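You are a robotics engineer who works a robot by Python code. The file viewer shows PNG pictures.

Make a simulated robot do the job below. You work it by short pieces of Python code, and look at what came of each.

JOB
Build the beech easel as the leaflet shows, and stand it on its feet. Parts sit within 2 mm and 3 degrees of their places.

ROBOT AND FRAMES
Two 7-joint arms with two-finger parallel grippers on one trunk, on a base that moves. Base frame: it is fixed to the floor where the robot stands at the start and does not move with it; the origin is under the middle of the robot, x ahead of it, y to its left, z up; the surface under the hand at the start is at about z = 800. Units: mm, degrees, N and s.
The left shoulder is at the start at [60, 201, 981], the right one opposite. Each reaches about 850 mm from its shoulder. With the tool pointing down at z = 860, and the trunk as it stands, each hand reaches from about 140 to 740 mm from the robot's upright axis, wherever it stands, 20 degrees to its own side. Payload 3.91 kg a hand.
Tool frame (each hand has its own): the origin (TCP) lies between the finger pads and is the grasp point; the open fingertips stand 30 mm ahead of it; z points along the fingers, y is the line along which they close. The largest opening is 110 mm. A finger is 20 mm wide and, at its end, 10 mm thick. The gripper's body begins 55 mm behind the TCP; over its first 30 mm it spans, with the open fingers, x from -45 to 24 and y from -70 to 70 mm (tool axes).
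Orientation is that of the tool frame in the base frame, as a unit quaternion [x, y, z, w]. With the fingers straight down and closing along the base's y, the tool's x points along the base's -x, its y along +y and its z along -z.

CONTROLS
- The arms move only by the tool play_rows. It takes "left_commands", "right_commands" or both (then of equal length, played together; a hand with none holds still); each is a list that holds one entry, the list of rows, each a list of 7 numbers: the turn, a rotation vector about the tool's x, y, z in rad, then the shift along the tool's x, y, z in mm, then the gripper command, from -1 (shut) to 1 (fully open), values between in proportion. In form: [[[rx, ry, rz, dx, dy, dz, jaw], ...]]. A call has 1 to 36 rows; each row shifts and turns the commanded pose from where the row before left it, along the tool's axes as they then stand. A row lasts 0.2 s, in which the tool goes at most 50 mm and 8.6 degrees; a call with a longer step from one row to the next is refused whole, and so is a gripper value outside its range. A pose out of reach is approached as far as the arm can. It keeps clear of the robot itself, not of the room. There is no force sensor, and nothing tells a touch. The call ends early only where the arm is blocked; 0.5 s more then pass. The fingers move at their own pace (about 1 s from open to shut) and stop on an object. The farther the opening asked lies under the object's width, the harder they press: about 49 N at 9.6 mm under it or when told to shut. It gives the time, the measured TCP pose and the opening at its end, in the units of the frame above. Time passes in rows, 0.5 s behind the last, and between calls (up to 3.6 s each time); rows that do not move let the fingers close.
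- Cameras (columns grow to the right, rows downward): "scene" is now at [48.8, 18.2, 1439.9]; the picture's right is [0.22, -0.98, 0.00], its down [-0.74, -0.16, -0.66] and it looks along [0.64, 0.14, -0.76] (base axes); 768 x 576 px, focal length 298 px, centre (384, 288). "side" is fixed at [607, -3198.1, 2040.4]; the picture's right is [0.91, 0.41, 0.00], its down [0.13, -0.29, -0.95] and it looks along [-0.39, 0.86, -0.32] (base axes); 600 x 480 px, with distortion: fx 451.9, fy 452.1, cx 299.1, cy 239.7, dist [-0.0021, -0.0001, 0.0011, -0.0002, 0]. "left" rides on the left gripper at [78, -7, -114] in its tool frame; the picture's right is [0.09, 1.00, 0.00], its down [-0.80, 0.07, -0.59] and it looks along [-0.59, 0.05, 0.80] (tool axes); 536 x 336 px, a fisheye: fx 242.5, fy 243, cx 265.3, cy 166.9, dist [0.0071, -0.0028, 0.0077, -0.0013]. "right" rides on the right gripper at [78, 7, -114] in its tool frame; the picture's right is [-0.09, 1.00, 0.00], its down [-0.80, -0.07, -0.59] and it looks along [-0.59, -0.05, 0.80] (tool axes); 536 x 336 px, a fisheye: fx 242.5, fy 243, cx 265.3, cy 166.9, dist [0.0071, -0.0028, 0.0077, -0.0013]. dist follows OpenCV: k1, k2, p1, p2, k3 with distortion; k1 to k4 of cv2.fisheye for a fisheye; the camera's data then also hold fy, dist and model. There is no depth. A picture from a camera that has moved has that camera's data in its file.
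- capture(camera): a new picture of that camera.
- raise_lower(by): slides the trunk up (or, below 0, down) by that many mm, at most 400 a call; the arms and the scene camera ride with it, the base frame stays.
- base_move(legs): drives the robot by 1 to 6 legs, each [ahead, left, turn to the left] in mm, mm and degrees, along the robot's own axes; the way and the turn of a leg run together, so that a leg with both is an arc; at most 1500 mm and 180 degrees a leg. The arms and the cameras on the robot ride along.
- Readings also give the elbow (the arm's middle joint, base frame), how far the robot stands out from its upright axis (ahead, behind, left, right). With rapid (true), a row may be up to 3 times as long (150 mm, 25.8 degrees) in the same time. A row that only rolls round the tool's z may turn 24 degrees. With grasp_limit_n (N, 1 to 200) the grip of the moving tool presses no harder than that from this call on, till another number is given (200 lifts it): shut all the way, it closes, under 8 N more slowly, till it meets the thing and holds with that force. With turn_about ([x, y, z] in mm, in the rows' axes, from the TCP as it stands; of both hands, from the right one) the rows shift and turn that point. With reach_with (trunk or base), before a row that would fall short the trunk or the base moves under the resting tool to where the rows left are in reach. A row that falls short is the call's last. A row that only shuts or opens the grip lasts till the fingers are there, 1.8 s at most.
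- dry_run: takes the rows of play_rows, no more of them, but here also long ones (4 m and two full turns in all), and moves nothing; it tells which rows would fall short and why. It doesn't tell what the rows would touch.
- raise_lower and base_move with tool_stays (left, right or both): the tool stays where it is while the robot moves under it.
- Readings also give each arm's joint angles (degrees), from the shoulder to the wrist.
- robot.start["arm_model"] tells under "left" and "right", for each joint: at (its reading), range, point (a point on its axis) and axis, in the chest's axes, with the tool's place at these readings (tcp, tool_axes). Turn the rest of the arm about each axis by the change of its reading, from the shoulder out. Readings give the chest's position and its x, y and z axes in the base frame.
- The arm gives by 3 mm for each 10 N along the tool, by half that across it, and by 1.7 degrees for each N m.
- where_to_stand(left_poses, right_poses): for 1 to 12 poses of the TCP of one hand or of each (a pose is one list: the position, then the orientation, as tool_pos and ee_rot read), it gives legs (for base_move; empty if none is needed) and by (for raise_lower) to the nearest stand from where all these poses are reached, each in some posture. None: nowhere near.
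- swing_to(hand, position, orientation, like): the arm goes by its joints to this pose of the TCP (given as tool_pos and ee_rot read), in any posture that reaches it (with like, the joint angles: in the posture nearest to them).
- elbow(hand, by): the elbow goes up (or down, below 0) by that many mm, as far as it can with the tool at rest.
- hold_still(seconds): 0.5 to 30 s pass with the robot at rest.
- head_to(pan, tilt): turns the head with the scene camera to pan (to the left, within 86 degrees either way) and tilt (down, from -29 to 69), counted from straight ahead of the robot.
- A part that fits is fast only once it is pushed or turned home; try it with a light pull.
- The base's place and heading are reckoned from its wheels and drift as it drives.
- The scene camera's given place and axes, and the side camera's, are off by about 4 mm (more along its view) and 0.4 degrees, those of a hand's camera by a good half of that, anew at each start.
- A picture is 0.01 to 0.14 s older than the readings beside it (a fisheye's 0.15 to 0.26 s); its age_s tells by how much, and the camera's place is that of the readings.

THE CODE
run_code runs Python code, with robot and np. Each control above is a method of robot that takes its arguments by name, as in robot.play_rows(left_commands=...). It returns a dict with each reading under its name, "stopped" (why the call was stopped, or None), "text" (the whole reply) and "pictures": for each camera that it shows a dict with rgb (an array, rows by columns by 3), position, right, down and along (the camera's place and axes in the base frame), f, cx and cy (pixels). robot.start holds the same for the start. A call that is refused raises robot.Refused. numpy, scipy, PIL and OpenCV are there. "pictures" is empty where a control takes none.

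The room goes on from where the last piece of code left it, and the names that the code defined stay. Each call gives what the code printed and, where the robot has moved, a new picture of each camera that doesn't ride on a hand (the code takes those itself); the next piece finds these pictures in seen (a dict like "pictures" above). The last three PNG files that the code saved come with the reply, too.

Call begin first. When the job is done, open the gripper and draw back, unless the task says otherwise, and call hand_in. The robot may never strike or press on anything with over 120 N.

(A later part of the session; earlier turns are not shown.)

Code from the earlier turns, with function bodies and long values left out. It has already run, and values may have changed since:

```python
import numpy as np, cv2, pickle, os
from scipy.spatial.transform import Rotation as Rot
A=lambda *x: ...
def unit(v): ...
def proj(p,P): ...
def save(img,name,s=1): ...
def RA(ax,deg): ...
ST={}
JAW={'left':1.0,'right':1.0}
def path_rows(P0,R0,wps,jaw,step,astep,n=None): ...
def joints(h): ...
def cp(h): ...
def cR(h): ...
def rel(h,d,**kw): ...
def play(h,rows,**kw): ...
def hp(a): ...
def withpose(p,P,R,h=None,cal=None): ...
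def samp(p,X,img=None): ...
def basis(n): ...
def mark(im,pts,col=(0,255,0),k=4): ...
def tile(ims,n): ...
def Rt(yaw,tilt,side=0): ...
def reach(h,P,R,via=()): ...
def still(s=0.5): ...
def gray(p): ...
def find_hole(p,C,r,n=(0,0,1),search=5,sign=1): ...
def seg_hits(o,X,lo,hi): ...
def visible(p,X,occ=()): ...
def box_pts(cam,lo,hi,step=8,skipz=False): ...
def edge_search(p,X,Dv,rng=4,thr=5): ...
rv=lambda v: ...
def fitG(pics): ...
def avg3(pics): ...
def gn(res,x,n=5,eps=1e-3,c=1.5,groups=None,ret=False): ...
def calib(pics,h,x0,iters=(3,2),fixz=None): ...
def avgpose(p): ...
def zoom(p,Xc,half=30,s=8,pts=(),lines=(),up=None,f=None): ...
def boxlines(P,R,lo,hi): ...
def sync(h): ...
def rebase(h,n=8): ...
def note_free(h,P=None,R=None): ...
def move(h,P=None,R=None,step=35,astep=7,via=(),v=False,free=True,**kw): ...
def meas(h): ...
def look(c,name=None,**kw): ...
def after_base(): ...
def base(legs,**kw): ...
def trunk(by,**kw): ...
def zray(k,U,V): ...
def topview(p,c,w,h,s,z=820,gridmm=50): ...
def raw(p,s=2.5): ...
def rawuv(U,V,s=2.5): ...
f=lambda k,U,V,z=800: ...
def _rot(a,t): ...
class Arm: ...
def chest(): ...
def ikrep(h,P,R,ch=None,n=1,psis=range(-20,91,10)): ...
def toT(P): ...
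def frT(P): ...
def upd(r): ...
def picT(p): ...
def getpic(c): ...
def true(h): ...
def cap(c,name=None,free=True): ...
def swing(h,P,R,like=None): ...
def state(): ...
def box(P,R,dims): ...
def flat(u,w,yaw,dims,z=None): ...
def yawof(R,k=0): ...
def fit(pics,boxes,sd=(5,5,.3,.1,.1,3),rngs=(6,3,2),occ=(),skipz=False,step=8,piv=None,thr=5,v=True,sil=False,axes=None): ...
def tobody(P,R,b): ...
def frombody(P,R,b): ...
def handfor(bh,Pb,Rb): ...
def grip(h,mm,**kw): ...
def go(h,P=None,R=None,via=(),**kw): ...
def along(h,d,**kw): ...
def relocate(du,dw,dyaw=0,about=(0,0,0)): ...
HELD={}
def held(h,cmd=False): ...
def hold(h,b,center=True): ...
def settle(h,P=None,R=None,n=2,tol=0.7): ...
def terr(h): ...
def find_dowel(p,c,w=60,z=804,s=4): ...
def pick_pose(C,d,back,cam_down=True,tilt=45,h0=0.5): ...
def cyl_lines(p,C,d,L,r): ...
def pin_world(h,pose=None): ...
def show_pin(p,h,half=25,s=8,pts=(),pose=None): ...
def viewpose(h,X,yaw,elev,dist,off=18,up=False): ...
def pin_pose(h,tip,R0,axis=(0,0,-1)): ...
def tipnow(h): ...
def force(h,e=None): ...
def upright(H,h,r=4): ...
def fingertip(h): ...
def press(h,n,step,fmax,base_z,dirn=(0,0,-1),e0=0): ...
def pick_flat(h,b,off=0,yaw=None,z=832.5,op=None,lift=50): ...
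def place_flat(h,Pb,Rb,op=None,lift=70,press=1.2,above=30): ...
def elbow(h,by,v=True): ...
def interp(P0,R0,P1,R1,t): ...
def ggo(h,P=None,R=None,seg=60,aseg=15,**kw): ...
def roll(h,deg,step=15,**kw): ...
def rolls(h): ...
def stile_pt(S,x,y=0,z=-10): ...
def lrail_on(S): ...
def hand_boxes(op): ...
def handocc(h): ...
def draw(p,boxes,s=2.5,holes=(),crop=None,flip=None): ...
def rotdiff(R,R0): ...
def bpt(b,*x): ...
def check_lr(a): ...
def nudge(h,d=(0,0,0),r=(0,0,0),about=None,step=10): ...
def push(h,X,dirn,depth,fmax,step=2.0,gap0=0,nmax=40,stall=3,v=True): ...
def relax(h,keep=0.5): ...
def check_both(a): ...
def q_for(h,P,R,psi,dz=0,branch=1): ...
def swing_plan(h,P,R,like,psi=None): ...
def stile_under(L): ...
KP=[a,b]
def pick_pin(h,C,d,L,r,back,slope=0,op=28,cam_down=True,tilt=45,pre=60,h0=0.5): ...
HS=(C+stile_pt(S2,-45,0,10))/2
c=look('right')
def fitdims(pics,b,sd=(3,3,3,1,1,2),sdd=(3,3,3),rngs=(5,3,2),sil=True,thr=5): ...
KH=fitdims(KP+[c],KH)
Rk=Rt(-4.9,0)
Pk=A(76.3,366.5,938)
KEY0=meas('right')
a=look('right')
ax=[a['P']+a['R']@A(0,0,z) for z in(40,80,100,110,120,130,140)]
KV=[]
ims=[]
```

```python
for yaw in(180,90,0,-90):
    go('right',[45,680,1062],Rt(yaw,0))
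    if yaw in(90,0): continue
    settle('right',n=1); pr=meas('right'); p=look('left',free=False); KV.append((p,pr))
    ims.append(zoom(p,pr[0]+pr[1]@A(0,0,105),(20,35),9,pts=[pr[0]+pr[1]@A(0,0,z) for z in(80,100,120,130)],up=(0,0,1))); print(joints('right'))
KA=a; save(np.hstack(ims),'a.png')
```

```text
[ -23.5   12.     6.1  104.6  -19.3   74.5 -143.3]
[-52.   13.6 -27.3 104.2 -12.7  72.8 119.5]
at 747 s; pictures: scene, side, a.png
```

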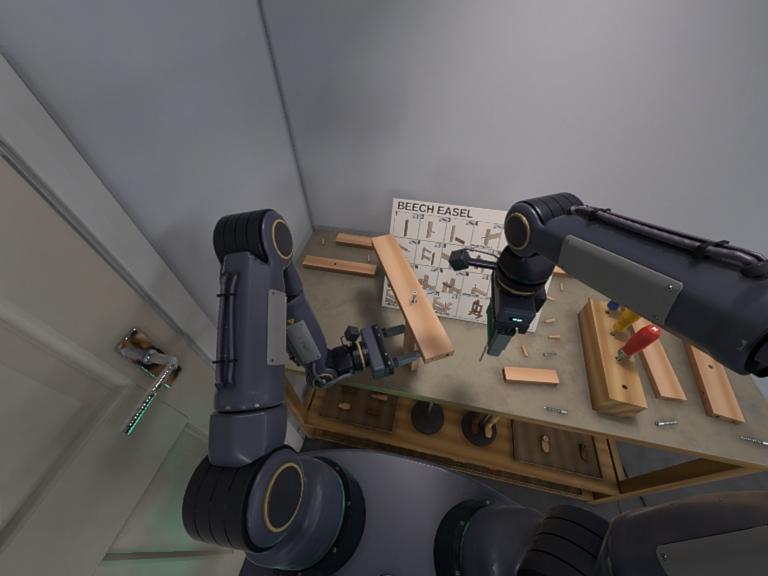

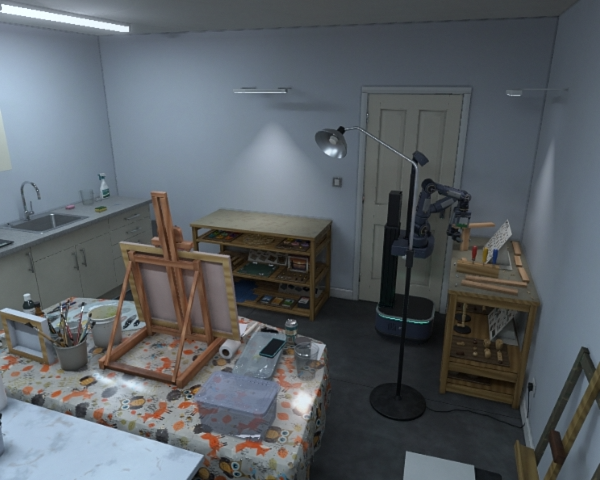

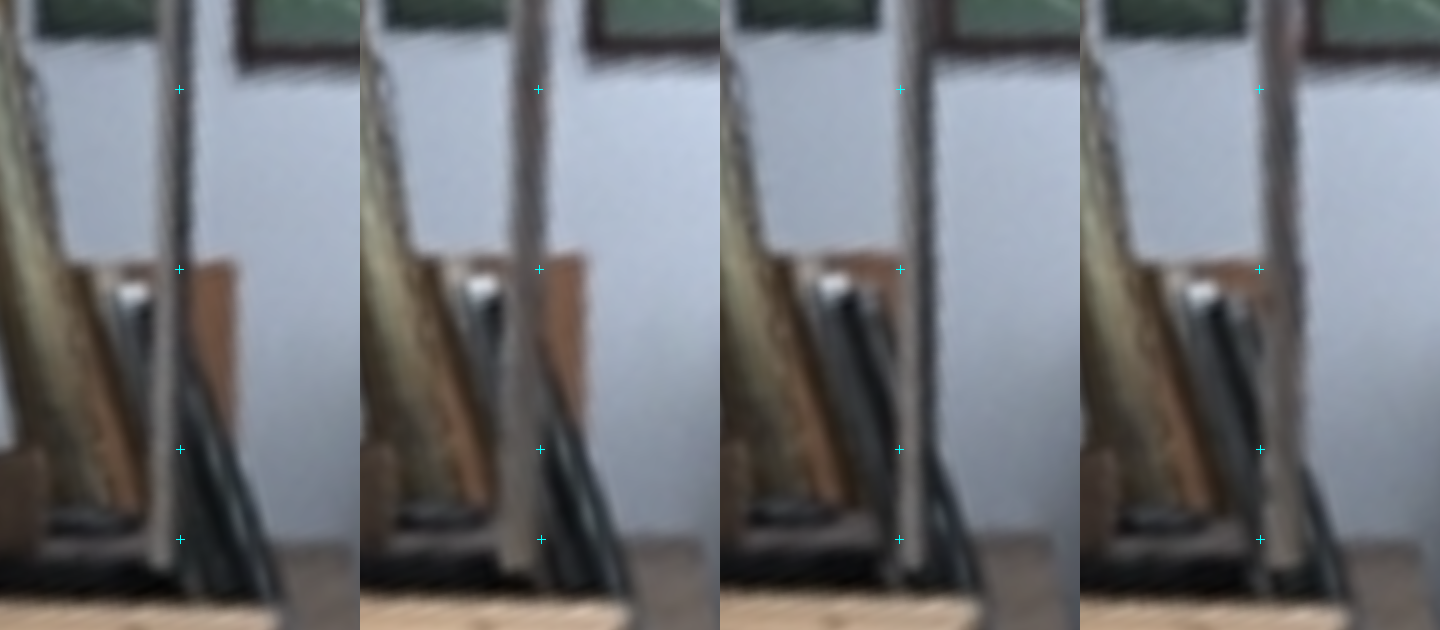

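```python
src18=r'''
TOOL={}
def align(a,b):
    cr=np.cross(a,b); n=np.linalg.norm(cr)
    return np.eye(3) if n<1e-9 else Rot.from_rotvec(cr/n*np.arctan2(n,a@b)).as_matrix()
def tool_pose(h,tip,yaw,axis=(0,0,-1),R0=None):
    t,ax=TOOL[h]; R=(Rt(yaw,0) if R0 is None else R0)@align(ax,A(0,0,1)); return A(tip)-R@t,R
def tool_tip(h,pose=None):
    P,R=pose or meas(h); return P+R@TOOL[h][0]
def turn(h,deg,adv=0,step=8.3):
    """turn about the held tool's own axis (clockwise seen from the hand), advancing by adv"""
    t,ax=TOOL[h]; n=int(np.ceil(abs(deg)/step)); r=ax*np.radians(deg/n); d=t-Rot.from_rotvec(r).as_matrix()@t+ax*adv/n
    res=play(h,[[float(x) for x in(*r,*d,JAW[h])]]*n)
    if res['stopped']: raise RuntimeError('turn stopped')
def show_tool(p,h,half=(18,22),s=11,pts=(),pose=None):
    P,R=pose or ((p['P'],p['R']) if p.get('hand')==h else meas(h)); t,ax=TOOL[h]; T=P+R@t; d=R@ax; n=unit(np.cross(d,T-p['position']))
    return zoom(p,T,half,s,pts=[T]+list(pts),lines=[(T+n*k*3.2,T-d*40+n*k*3.2) for k in(1,-1)],up=None if p.get('hand')==h else (0,0,1))
'''
open('h18.py','w').write(src18); exec(src18)
TOOL['right']=(A(-1.85,-2.9,133.5),unit([-1.55,-2.65,119.5]))
go('right',[45,680,1200],Rt(0,0)); go('right',[60,760,1220],Rt(90,0))
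HD=HS+A(0,0,26.7)
ims=[]
for yaw in(90,180):
    P,R=tool_pose('right',HD+A(0,0,22),yaw); go('right',P,R); settle('right'); a=look('right'); 
    C,rr,q=find_hole(a,HD,5,search=3,sign=-1); print(C,rr,q,joints('right')); ims.append(show_tool(a,'right',pts=[HD,C,HS]))
save(np.hstack(ims),'a.png')
```

```text
[  96.84  827.62 1047.45] 4.8368562458478035 0.3467415 [-44.3  36.2  -0.2  54.2 -14.3 105.3 -47.4]
[  97.21  828.5  1047.45] 4.782209075325659 0.3761625 [ -36.    35.8   18.1   55.9  -25.   105.3 -131.5]
at 763 s; pictures: scene, side, a.png
```

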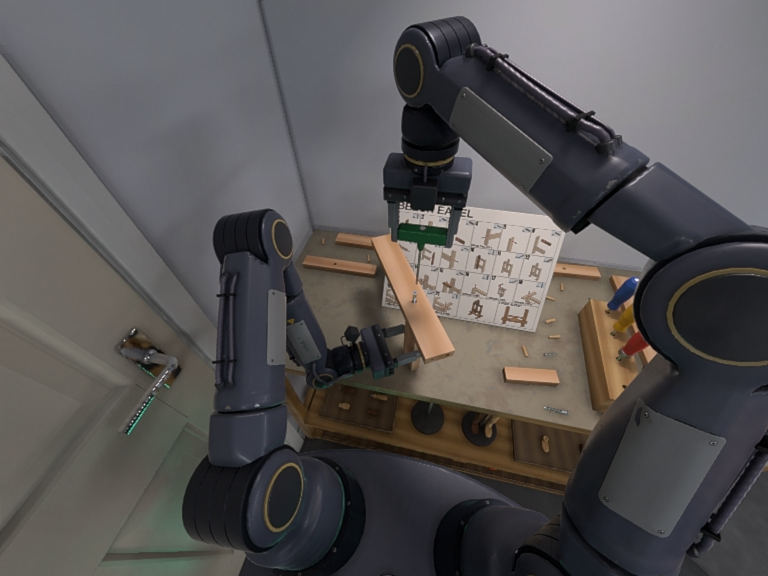

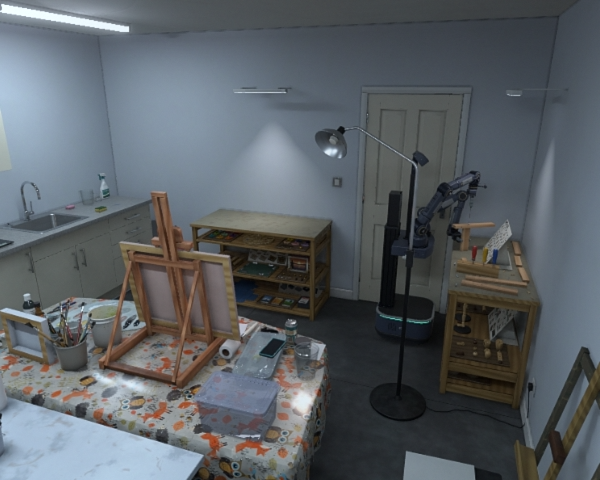

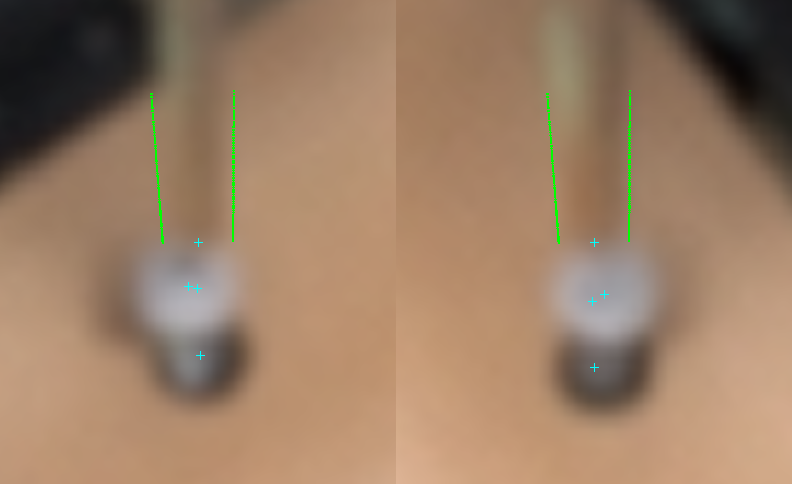

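```python
HD=A(96.9,828.2,1047.5)
P,R=tool_pose('right',HD+A(0,0,4),190); go('right',P,R,step=8); print(settle('right',tol=.5)); t=tool_tip('right'); print(t-HD)
a=look('right'); ims=[show_tool(a,'right',pts=[HD])]
push('right',t,(0,0,-1),12,7,step=1.5,gap0=t[2]-HD[2]); a=look('right',free=False); ims.append(show_tool(a,'right',pts=[HD]))
def tlog(h,H): 
    P,R=meas(h); e=P-cp(h); return 'tip %s lag %.1f twist %.1f'%((tool_tip(h,(P,R))-H).round(1),e[2],rotdiff(R,cR(h))[2])
for i in range(5):
    turn('right',15); still(); print(tlog('right',HD))
a=look('right',free=False); ims.append(show_tool(a,'right',pts=[HD])); save(np.hstack(ims),'a.png')
```

```text
(array([ 0.13, -0.41,  0.67]), array([-0.2 ,  0.02, -0.04]))
[ 0.09 -0.87  4.67]
push 2.4:0N 2.0:1N -0.2:0N -1.1:0N -2.0:2N -2.2:6N -2.8:10N | lat [0.24 1.06 0.  ] rot [ 0.26 -0.39  0.01]
tip [ 0.1 -0.2 -4.9] lag 1.6 twist 0.1
tip [-0.3 -0.4 -4.2] lag 2.3 twist -0.1
tip [ 0.1  0.2 -4.3] lag 2.2 twist 0.2
tip [ 0.2 -0.4 -3.9] lag 2.6 twist 0.1
tip [ 0.2 -0.3 -4.9] lag 1.6 twist 0.2
at 782 s; pictures: scene, side, a.png
```

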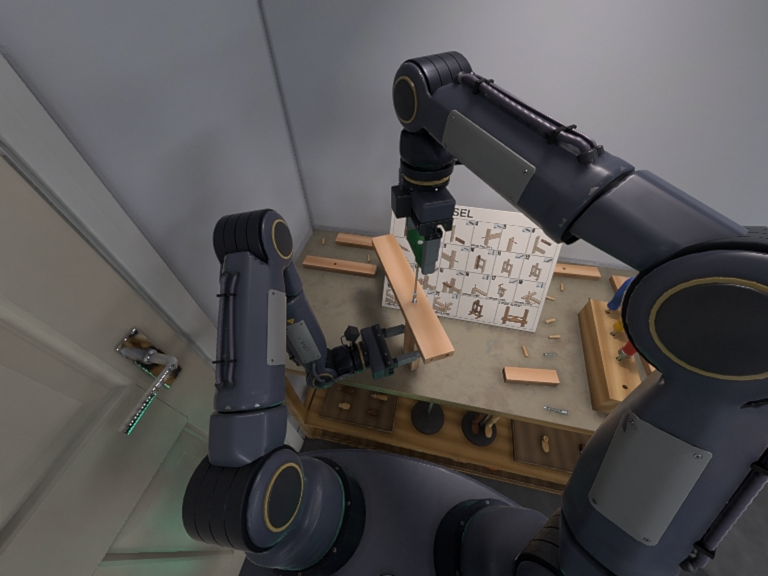

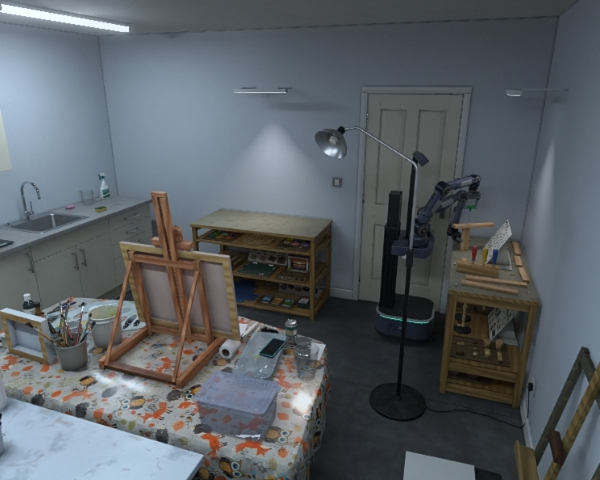

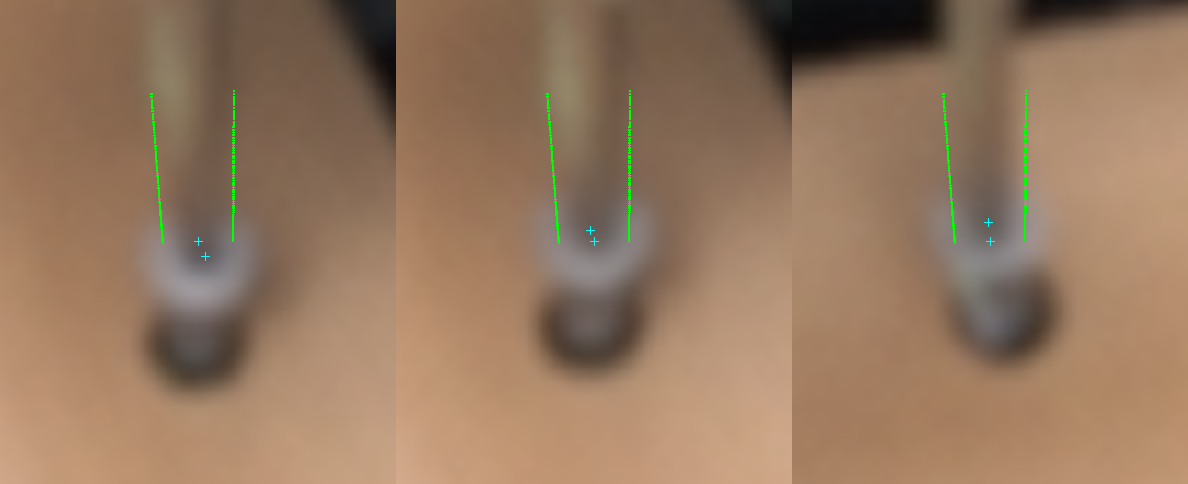

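```python
nudge('right',(0,0,-1.5))
for i in range(5):
    turn('right',45,adv=0.4); still(); print(tlog('right',HD),joints('right')[6],terr('left'))
a=look('right',free=False); save(show_tool(a,'right',pts=[HD,HS]),'a.png')
```

```text
tip [-0.4 -0.6 -5.5] lag 2.9 twist 0.3 -28.3 (array([ 0.75, -0.86,  1.99]), array([-0.4 , -0.26, -0.44]))
tip [-0.7 -0.7 -6.4] lag 2.4 twist 0.5 13.0 (array([ 0.72, -0.86,  1.98]), array([-0.44, -0.32, -0.44]))
tip [-0.1  0.1 -6. ] lag 3.2 twist 0.3 55.2 (array([ 0.72, -0.78,  2.  ]), array([-0.41, -0.25, -0.45]))
tip [-0.6 -0.3 -6.4] lag 3.2 twist 0.4 97.2 (array([ 0.72, -0.9 ,  1.98]), array([-0.34, -0.26, -0.5 ]))
tip [ 0.1  0.  -7.7] lag 2.3 twist 0.6 137.7 (array([ 0.97, -1.53,  1.44]), array([-0.29, -0.23, -0.52]))
at 793 s; pictures: scene, side, a.png
```

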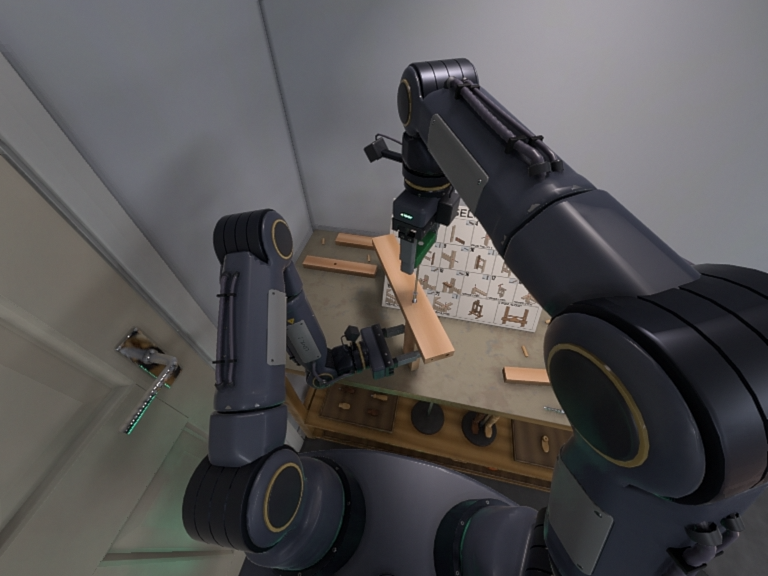

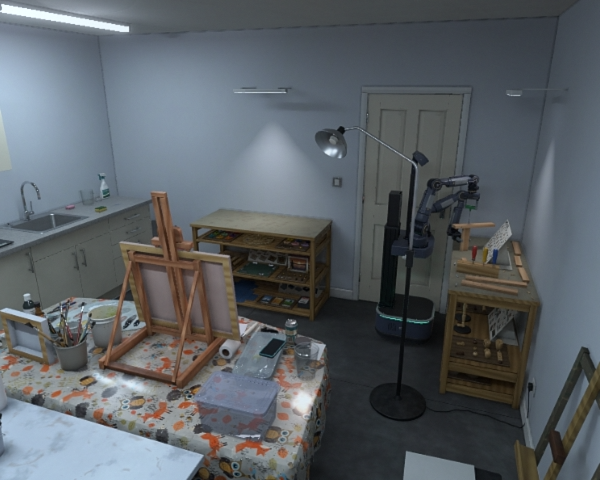

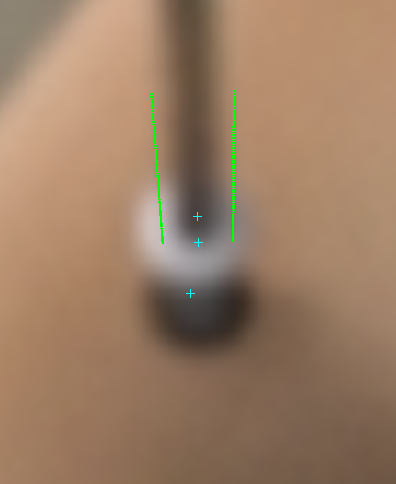

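```python
src19=r'''
def tstate(h,H,axis=A(0,0,-1)):
    P,R=meas(h); return float((tool_tip(h,(P,R))-H)@-axis),float((P-cp(h))@-axis),float(rotdiff(R,cR(h))@-axis)
def reseat(h,H,back=300,lift=7,lag=3.2,axis=A(0,0,-1)):
    z0,l0,tw=tstate(h,H,axis); turn(h,-max(tw,0)-0.5)
    nudge(h,-axis*(l0+lift)); z1,l1,_=tstate(h,H,axis)
    turn(h,-back+max(tw,0)+0.5); still()
    t=tool_tip(h); off=(t-H)-axis*((t-H)@axis)
    if np.linalg.norm(off)>1.0: nudge(h,-off*0.6)
    nudge(h,axis*(lift-3.5),step=4); nudge(h,axis*(3.5+lag),step=2.5)
    z2,l2,_=tstate(h,H,axis); return z0,z2,l2,off
def stroke(h,H,deg=300,seg=60,pitch=3,lag=3.2,zstop=None,twmax=1.5,axis=A(0,0,-1)):
    log=[]; done=0; z,l,tw=tstate(h,H,axis)
    while done<deg-1e-6:
        s=min(seg if (zstop is None or z>zstop+2.0) else 15,deg-done)
        turn(h,s,adv=pitch*s/360+float(np.clip((lag-l)*0.4,-.5,.8))); still(); done+=s
        z,l,tw=tstate(h,H,axis); log.append('%.1f/%.1f'%(z,tw))
        if tw>twmax: print('  ',' '.join(log),'TORQUE after',done); return done,True
    print('  ',' '.join(log),'lag %.1f'%l); return done,False
'''
open('h19.py','w').write(src19); exec(src19)
HD=A(96.7,828.0,1047.5)
for k in range(3):
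    z0,z2,l2,off=reseat('right',HD); print('reseat %.1f -> %.1f lag %.1f'%(z0,z2,l2),off,'q7',joints('right')[6],'el',ST['right_elbow'])
    d,tq=stroke('right',HD)
    if tq: break
a=look('right',free=False); save(show_tool(a,'right',pts=[HS]),'a.png'); print(terr('left'))
```

```text
reseat -7.7 -> -4.3 lag 6.6 [-0.44 -0.21  0.  ] q7 -139.5 el [-104.13  593.58 1328.7 ]
   -3.7/0.3 -6.2/0.4 -6.4/0.4 -8.2/0.6 -7.9/0.5 lag 3.7
reseat -7.9 -> -6.1 lag 5.0 [-0.25  0.98  0.  ] q7 -139.8 el [-104.71  593.83 1325.8 ]
   -5.8/0.1 -5.4/-0.1 -9.0/0.6 -9.5/0.5 -10.0/0.5 lag 2.8
reseat -10.0 -> -9.7 lag 3.6 [ 0.36 -0.45  0.  ] q7 -139.8 el [-104.58  591.81 1330.3 ]
   -10.1/0.8 -10.9/0.6 -11.9/0.6 -12.6/0.6 -11.8/0.5 lag 4.1
(array([ 1.04, -1.41,  2.28]), array([-0.38, -0.21, -0.65]))
at 870 s; pictures: scene, side, a.png
```

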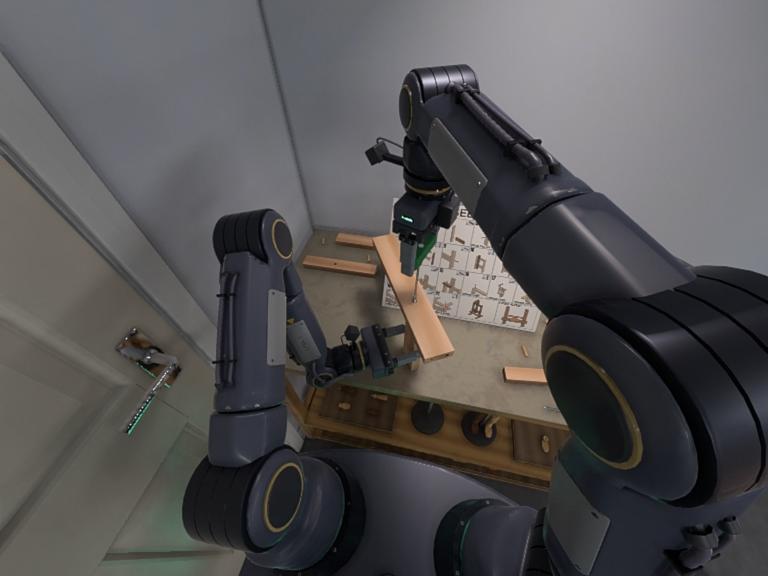

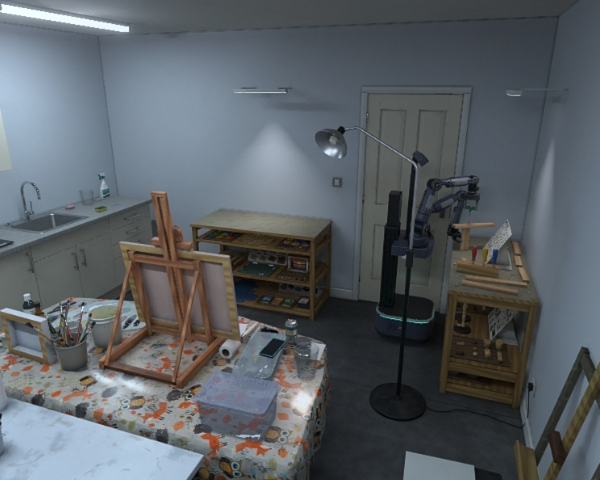

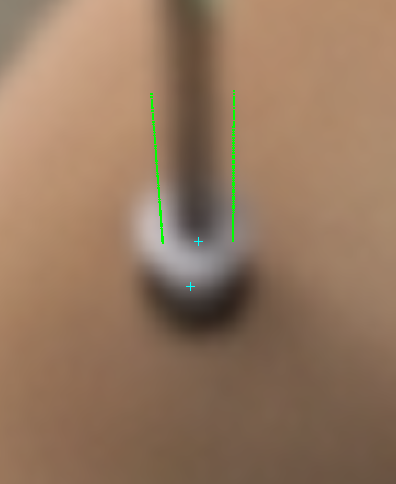

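```python
src19b=r'''
def seat_search(h,H,z0,axis=A(0,0,-1),tol=1.5):
    a_,b_=basis(axis); P0=cp(h)
    for rad in(0.9,1.6):
        for k in range(6):
            z,l,_=tstate(h,H,axis)
            if z<z0+tol: return True
            play(h,path_rows(cp(h),cR(h),[(P0+rad*(np.cos(k*1.047)*a_+np.sin(k*1.047)*b_),cR(h))],JAW[h],5,4)); still()
    play(h,path_rows(cp(h),cR(h),[(P0,cR(h))],JAW[h],5,4)); still()
    return tstate(h,H,axis)[0]<z0+tol
def drive(h,H,n,zstop,twmax=1.5,until=None,axis=A(0,0,-1),deg=300,**kw):
    for k in range(n):
        z0,z2,l2,off=reseat(h,H,back=deg,axis=axis,lag=kw.get('lag',3.2)); s=''
        if z2>z0+1.5: s='search '+str(seat_search(h,H,z0,axis))
        print('reseat %.1f -> %.1f lag %.1f'%(z0,z2,l2),off.round(1),s)
        d,tq=stroke(h,H,deg,zstop=zstop,twmax=twmax,axis=axis,**kw)
        if tq: return d
        if until is not None and tstate(h,H,axis)[0]<until: return None
'''
open('h19b.py','w').write(src19b); exec(src19b)
drive('right',HD,7,-29.5,until=-26.0)
a=look('right',free=False); save(show_tool(a,'right',pts=[HS]),'a.png'); print(terr('left'))
```

```text
reseat -11.8 -> -9.8 lag 5.3 [ 0.4 -1.2  0. ] search False
   -12.9/-0.2 -13.3/0.5 -13.0/0.9 -13.9/0.9 -14.8/0.9 lag 2.7
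reseat -14.8 -> -13.9 lag 4.2 [0.1 0.3 0. ] 
   -14.1/0.8 -15.0/0.7 -16.0/0.8 -16.7/0.8 -16.3/0.6 lag 3.8
reseat -16.3 -> -17.2 lag 2.3 [0.3 0.2 0. ] 
   -17.7/0.8 -17.5/1.1 -18.0/1.2 -18.9/1.0 -19.3/1.0 lag 3.1
reseat -19.3 -> -18.8 lag 3.7 [ 0.5 -0.6  0. ] 
   -18.7/1.3 -19.8/1.0 -20.8/1.1 -21.4/1.0 -21.4/0.9 lag 3.5
reseat -21.4 -> -19.5 lag 5.0 [ 0.5 -0.2  0. ] search True
   -20.7/1.1 -22.5/0.9 -22.8/1.1 -23.2/1.0 -24.4/1.2 lag 2.5
reseat -24.4 -> -21.2 lag 6.4 [ 1.4 -0.5  0. ] search False
   -21.0/-0.5 -20.9/-0.8 -23.2/0.9 -24.3/0.8 -25.0/1.0 lag 3.1
reseat -25.0 -> -21.9 lag 6.3 [ 0.3 -1.6  0. ] search False
   -25.5/0.8 -25.4/0.8 -26.0/0.8 -26.4/0.7 -27.1/1.1 lag 3.1
(array([ 1.3 , -1.42,  2.17]), array([-0.37, -0.3 , -1.61]))
at 1094 s; pictures: scene, side, a.png
```

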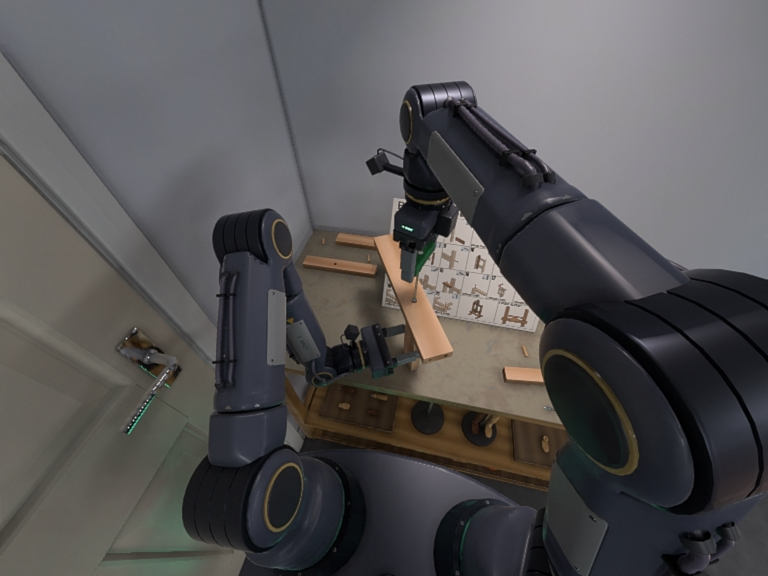

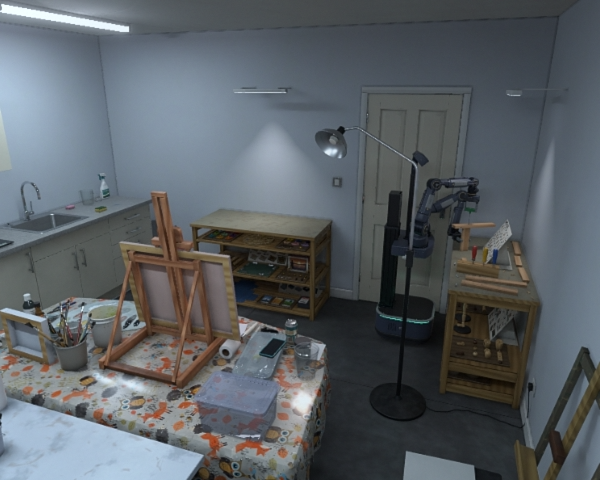

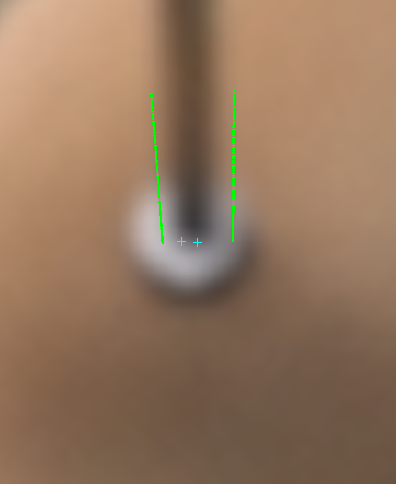

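```python
d=drive('right',HD,2,-28.5,twmax=2.0,deg=305)
a=look('right',free=False); save(show_tool(a,'right',pts=[HS]),'a.png'); print(terr('left'),d)
```

```text
reseat -27.1 -> -25.9 lag 4.4 [ 0.4 -1.1  0. ] 
   -27.5/1.0 -27.5/1.3 -27.4/1.1 -28.9/1.1 -27.9/1.0 -27.6/1.2 -28.4/1.1 -28.5/1.2 -28.8/0.9 -29.0/1.1 -29.4/1.1 -28.6/1.3 -28.1/1.2 -28.4/1.2 -29.4/1.0 -29.5/1.1 -29.7/1.0 -29.2/1.1 lag 3.5
reseat -29.2 -> -28.9 lag 3.6 [1.6 0.8 0. ] 
   -29.1/1.2 -28.9/1.1 -29.4/1.2 -29.7/1.2 -30.0/1.2 -29.7/1.1 -30.1/1.4 -30.1/1.2 -30.7/1.5 -30.7/1.2 -30.2/1.1 -30.9/1.3 -30.6/1.2 -30.8/1.5 -31.1/1.4 -31.2/1.3 -32.2/1.3 -32.0/1.4 -32.4/1.2 -32.1/1.3 -31.4/1.2 lag 4.1
(array([ 0.38, -0.73,  1.84]), array([-0.27, -0.22, -1.84])) None
at 1174 s; pictures: scene, side, a.png
```

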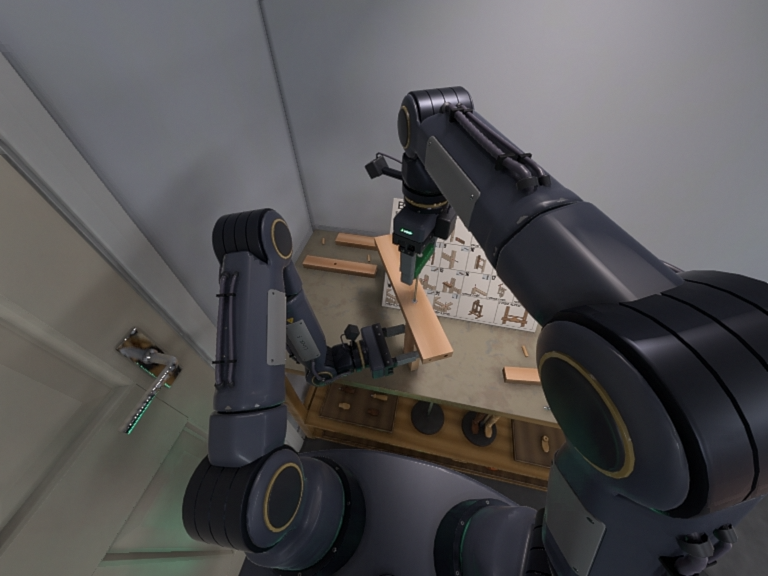

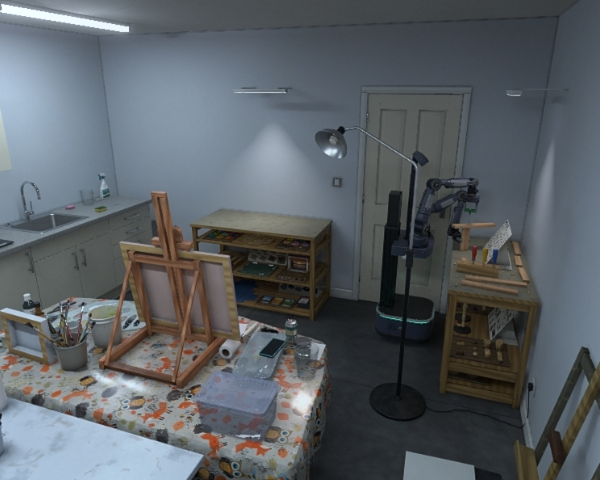

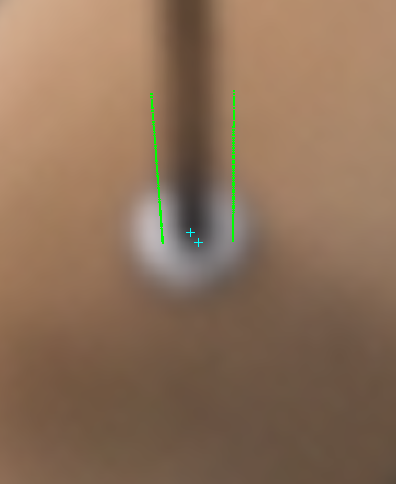

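```python
d=drive('right',HD,1,-28.5,twmax=2.0,deg=305)
a=look('right',free=False); save(show_tool(a,'right',pts=[HS]),'a.png'); print(terr('left'),d)
```

```text
reseat -31.4 -> -29.3 lag 5.3 [1.1 0.4 0. ] search False
   -29.1/-1.0 -28.6/-0.8 -28.5/-0.9 -29.1/-0.9 -28.7/-0.6 -29.0/-1.0 -28.7/-0.9 -28.8/-0.9 -28.6/-0.8 -29.9/-1.0 -29.1/-1.2 -31.5/-0.9 -31.8/0.6 -31.3/1.6 -32.4/2.6 TORQUE after 225
(array([ 0.74, -0.46,  1.88]), array([-0.25, -0.28, -3.04])) 225
at 1221 s; pictures: scene, side, a.png
```

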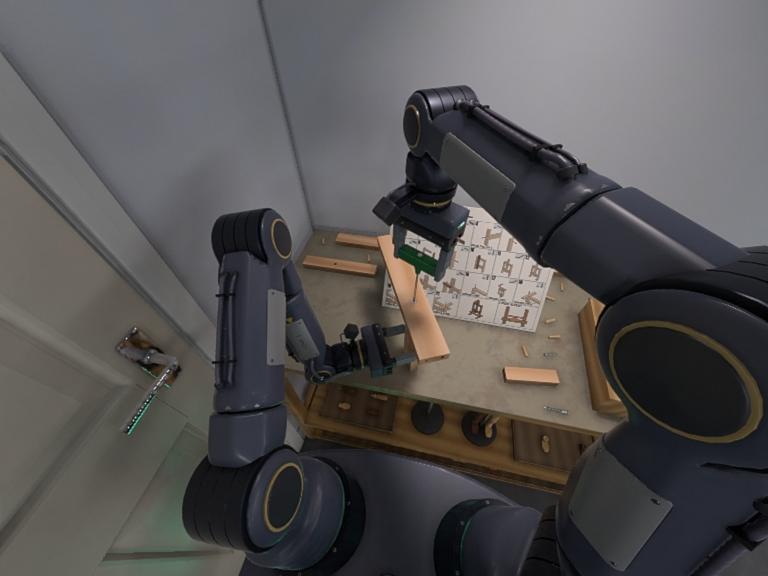

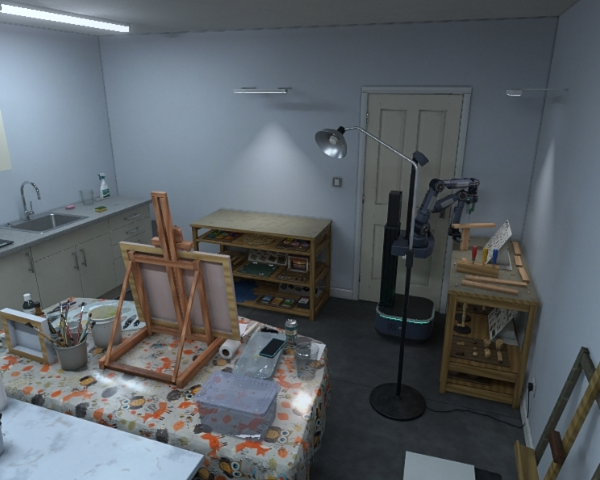

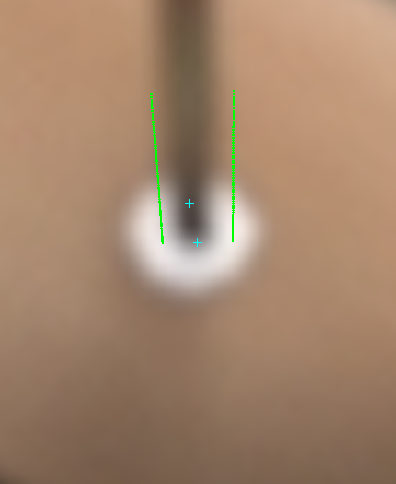

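```python
turn('right',-4); nudge('right',(0,0,25)); sync('right'); print(terr('left'))
go('right',cp('right')+A(0,-100,20),Rt(0,0))
Pv,Rv=viewpose('right',HS,80,40,290,off=12); go('right',cp('right')+A(0,-40,20),Rt(80,0)); go('right',Pv,Rv); a=look('right'); print(tool_tip('right'))
ims=[zoom(a,HS,18,11,pts=[HS])]
go('right',[60,600,1200],Rt(0,0)); go('right',[76,400,1100],Rt(-4.9,0))
RH=A(77.7,366.4,870)
P,R=tool_pose('right',RH+A(0,0,25),-4.9); go('right',P,R); settle('right'); a=look('right'); C,rr,q=find_hole(a,RH,4,search=4); print(C,rr,q)
ims.append(show_tool(a,'right',pts=[C,RH])); save(tile(ims,2),'a.png')
```

```text
(array([1.88, 0.34, 1.93]), array([-0.18, -0.35,  0.04]))
[ 107.27  815.79 1060.65]
[ 76.91 363.2  870.  ] 4.4266112765055015 0.8061507
at 1239 s; pictures: scene, side, a.png
```

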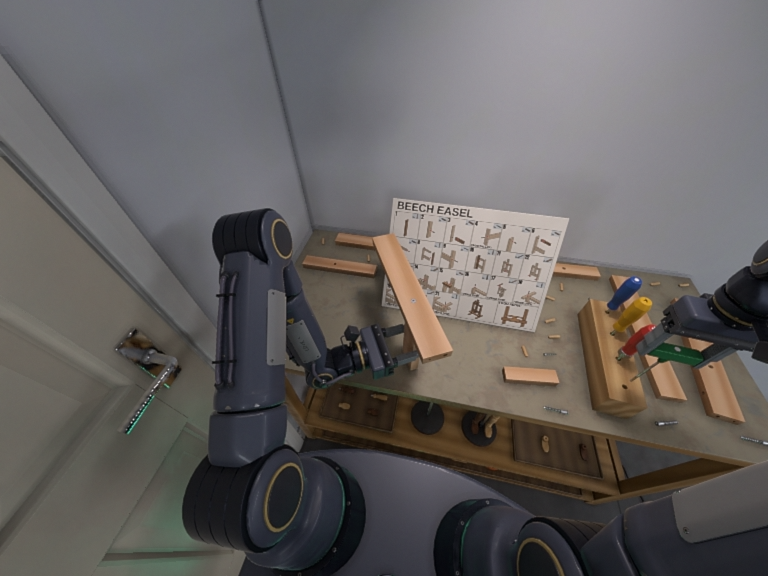

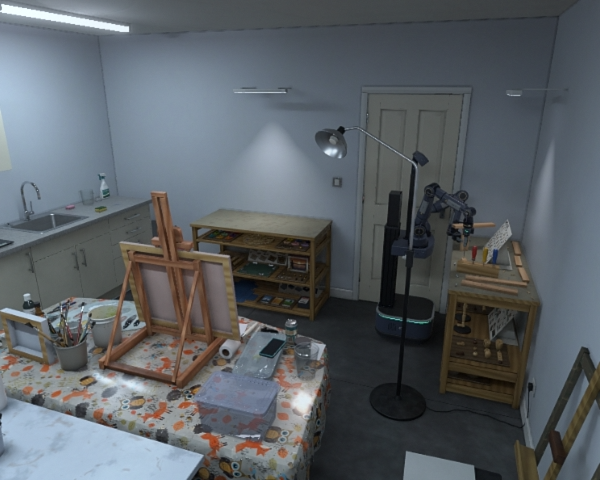

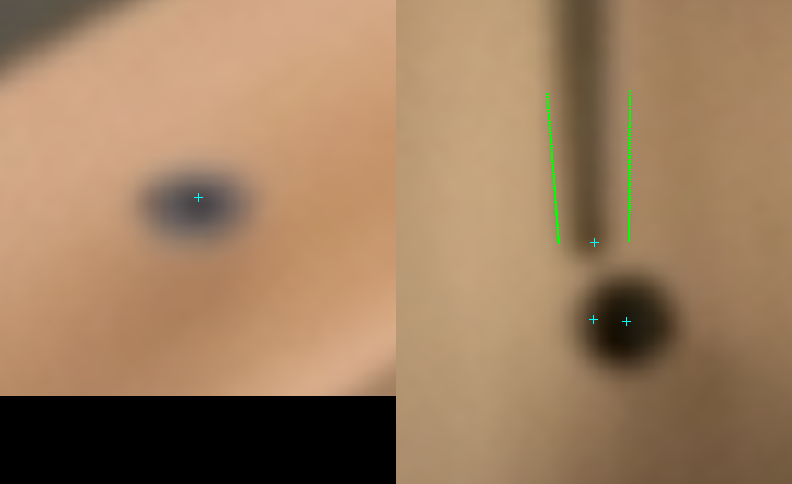

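```python
RH=A(77.2,363.0,870)
def rack_in(h,RH,yaw,ztip):
    P,R=tool_pose(h,RH+A(0,0,6),yaw); go(h,P,R,step=10); settle(h,n=1)
    go(h,P-A(0,0,16),R,step=5,free=False); still(); e=terr(h)[0]; print('lag',e)
    if e[2]>3.5: raise RuntimeError('not in the hole')
    go(h,P-A(0,0,RH[2]+6-ztip-8),R,step=10,free=False); still(); print('lag',terr(h)[0])
    t=tool_tip(h); push(h,t,(0,0,-1),14,4,step=1.5,gap0=t[2]-800); relax(h,0)
rack_in('right',RH,-4.9,805)
grip('right',100); rel('right',(0,0,60),free=False); a=look('right'); KH=fit([a],KH,sd=(3,3,.3,1,1,4),sil=True); save(zoom(a,KH[0],50,5,lines=boxlines(*KH)),'a.png')
go('right',[40,480,1100],Rt(0,0))
```

```text
lag [ 0.83 -0.37  1.08]
lag [ 0.05 -0.05  1.28]
push 12.8:0N 10.4:0N 9.3:0N 7.3:0N 6.7:0N 5.1:0N 5.1:4N | lat [0.04 0.07 0.  ] rot [-0.05 -0.09 -0.06]
right opening 100.0 err [ 0.32 -2.22  0.26]
fit d [ 1.85 -3.15 -0.04  0.43 -0.01  0.  ] n 26 med px 0.09 sd [0.15 0.17 0.28 0.85 0.67 0.43] -> P [ 77.94 363.31 924.02] yaw 85.09
at 1255 s; pictures: scene, side, a.png
```

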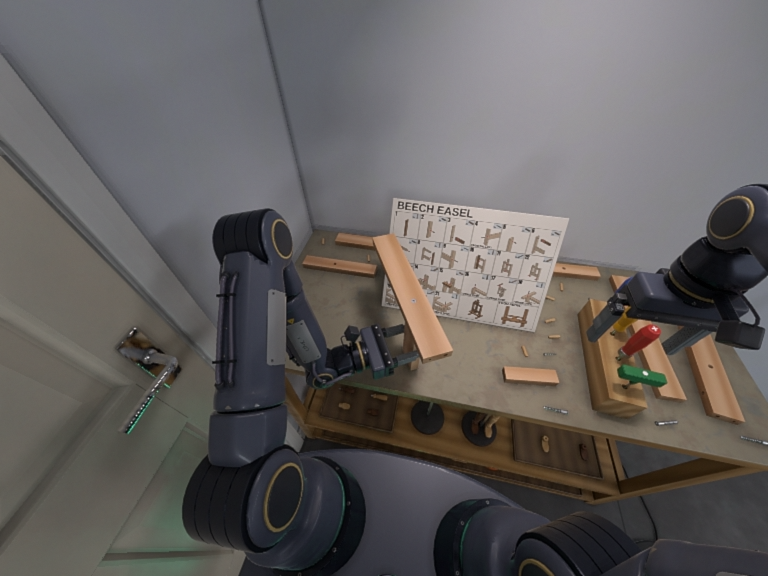

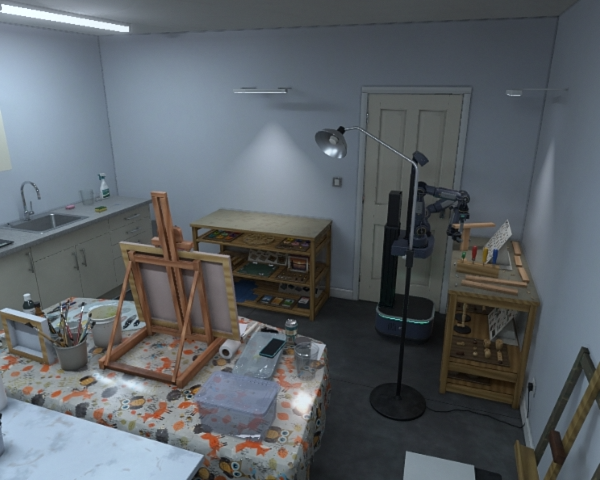

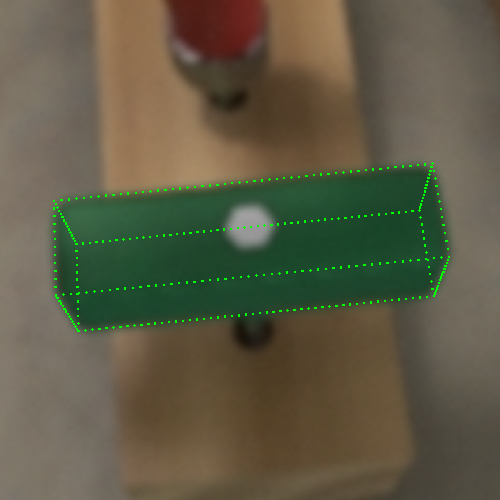

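```python
go('right',[20,480,1180],Rt(0,0))
rel('left',(0,0,30),step=10,free=False); ggo('left',[115,895,1030]); trunk(-130,tool_stays='left'); state(); print(rolls('left'))
ggo('left',[117,896,1030]); print(rolls('left'),joints('left'))
```

```text
chest [-323.57  788.92  901.8 ] None
left [ 117.03  892.87 1031.  ] z [ 0.5  -0.87 -0.  ] x [-0. -0.  1.] op 59.8 q [ -5.2   5.1 -12.3 122.   91.   61.   46.5] el [-233.2  1103.37 1220.  ]
right [  20.87  481.06 1048.8 ] z [-0.01  0.   -1.  ] x [-1.   -0.    0.01] op 100.0 q [-29.8  -4.5 -23.5  88.2 -21.7  97.8   3.8] el [-287.28  461.44 1215.3 ]
robot [-319.33  789.17    0.2 ] chest z 901.8 t 1263.3
[]
["left joints allow a turn about the tool's z of: [220.0, -120.0]"] [ -5.    5.2 -12.5 121.9  90.8  61.4  46.4]
at 1264 s; pictures: scene, side
```

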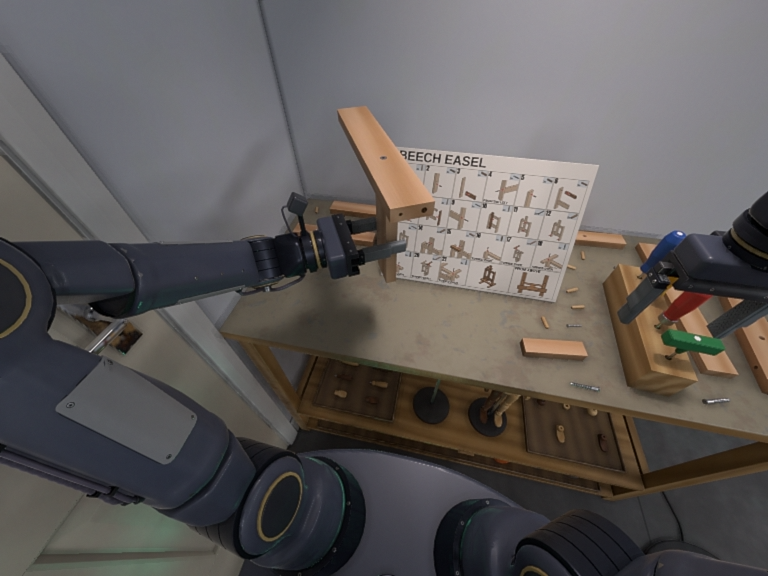

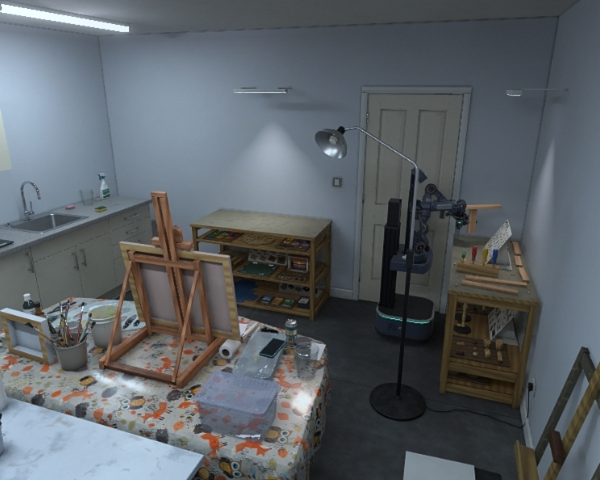

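```python
roll('left',180,step=8); still()
Rb=RA([0,0,1],-60)@np.stack([[0,0,1],[0,1,0],[-1,0,0.]],1)
P,R=handfor(HELD['left'],[120,880,920],Rb)
ggo('left',P+A(0,0,25),R); settle('left',n=1); go('left',P+A(0,0,-1.5),R,step=6,free=False); still(); print(terr('left'))
LR=held('left'); LR[0][2]=920; grip('left',100); along('left',-70,step=20,free=False)
ggo('left',cp('left')+A(0,0,120),Rt(-60,60)); ggo('left',[100,910,1110],Rt(-60,10)); trunk(100); state()
```

```text
(array([-1.04, -0.01,  1.38]), array([ 0.07, -0.25,  0.29]))
left opening 99.9 err [ 0.29 -0.88 -1.04]
chest [-322.49  789.73  999.6 ] None
left [ 100.94  909.44 1208.9 ] z [ 0.09 -0.15 -0.98] x [-0.49  0.85 -0.18] op 99.9 q [-19.4  14.6  12.5  67.9 -15.6  98.9 -31.6] el [-185.42 1077.97 1315.4 ]
right [  22.25  480.75 1149.1 ] z [-0.01  0.   -1.  ] x [-1.   -0.    0.01] op 100.0 q [-29.5  -4.5 -23.1  88.1 -21.7  98.    3.7] el [-286.06  459.14 1311.4 ]
robot [-319.33  789.17    0.2 ] chest z 999.6 t 1284.5
at 1284 s; pictures: scene, side
```

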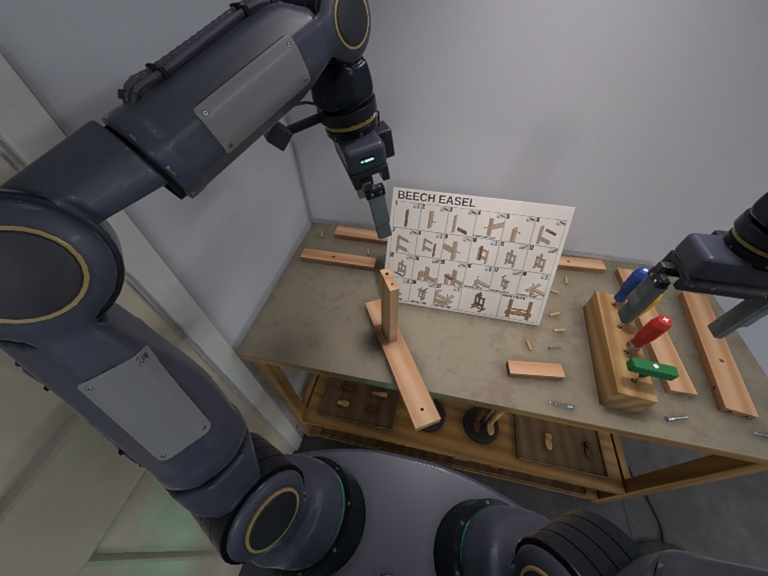

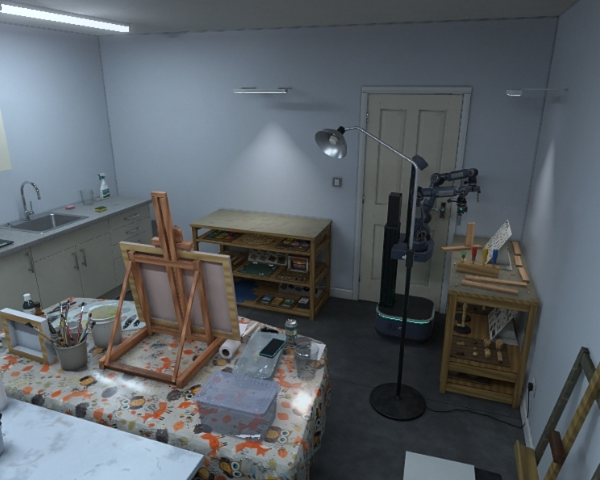

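```python
go('left',[120,880,1075],Rt(-60,0)); settle('left',n=1); a=look('left'); L_=fit([a],[LR,stile_under(LR)],sd=(3,3,.05,.05,.05,1),skipz=True); LR=L_[0]
R=Rt(yawof(LR[1],1)-90,0); P=A(LR[0][0],LR[0][1],1020); go('left',P,R,step=15); settle('left',P,R,n=1,tol=1); grip('left',0); hold('left',LR)
rel('left',(0,0,25),step=10,free=False)
RLR=np.stack([[0,0,1],[0,1,0],[-1,0,0.]],1)
LR=place_flat('left',[110,850,920],RLR,op=100,above=24); SA=stile_under(LR)
go('left',[60,1000,1120],Rt(0,0))
go('right',[120,600,1080],Rt(0,0)); go('right',[110,660,960],Rt(0,0)); a=look('right')
L_=fit([a],[SA,LR],sd=(3,3,.05,.05,.05,1),skipz=True); SA,LR=L_
H2=stile_pt(SA,140); C,rr,q=find_hole(a,H2,4,search=3); print(H2,C,q)
go('right',[190,545,890],Rt(0,0)); b=look('right'); D2=find_dowel(b,(168,530)); 
save(draw(a,[SA,LR],2),'a.png'); save(topview(b,(190,490),200,160,4,z=804,gridmm=20),'b.png')
```

```text
fit d [-0.02  1.47 -0.03 -0.22  0.16  1.35] n 117 med px 0.29 sd [0.09 0.09 0.05 0.05 0.05 0.08] -> P [119.04 881.5  919.97] yaw 123.76
left opening 59.7 err [ 1.84 -0.48 -1.2 ]
in hand [ 0.79 -0.   98.98] y was -0.22
placed [110.83 850.15 920.62] [1.   0.39 1.82]
left opening 99.7 err [ 1.05 -0.09 -0.68]
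fit d [-1.01 -0.19  0.01 -0.01  0.03  0.15] n 141 med px 0.18 sd [0.07 0.16 0.05 0.04 0.04 0.05] -> P [109.81 789.71 810.14] yaw -89.68
[110.6  649.73 820.49] [110.79 649.58 820.49] 0.65758085
dowel [164.86 536.23 804.  ] yaw 15.2 L 29.4 W 9.2
at 1308 s; pictures: scene, side, a.png, b.png
```

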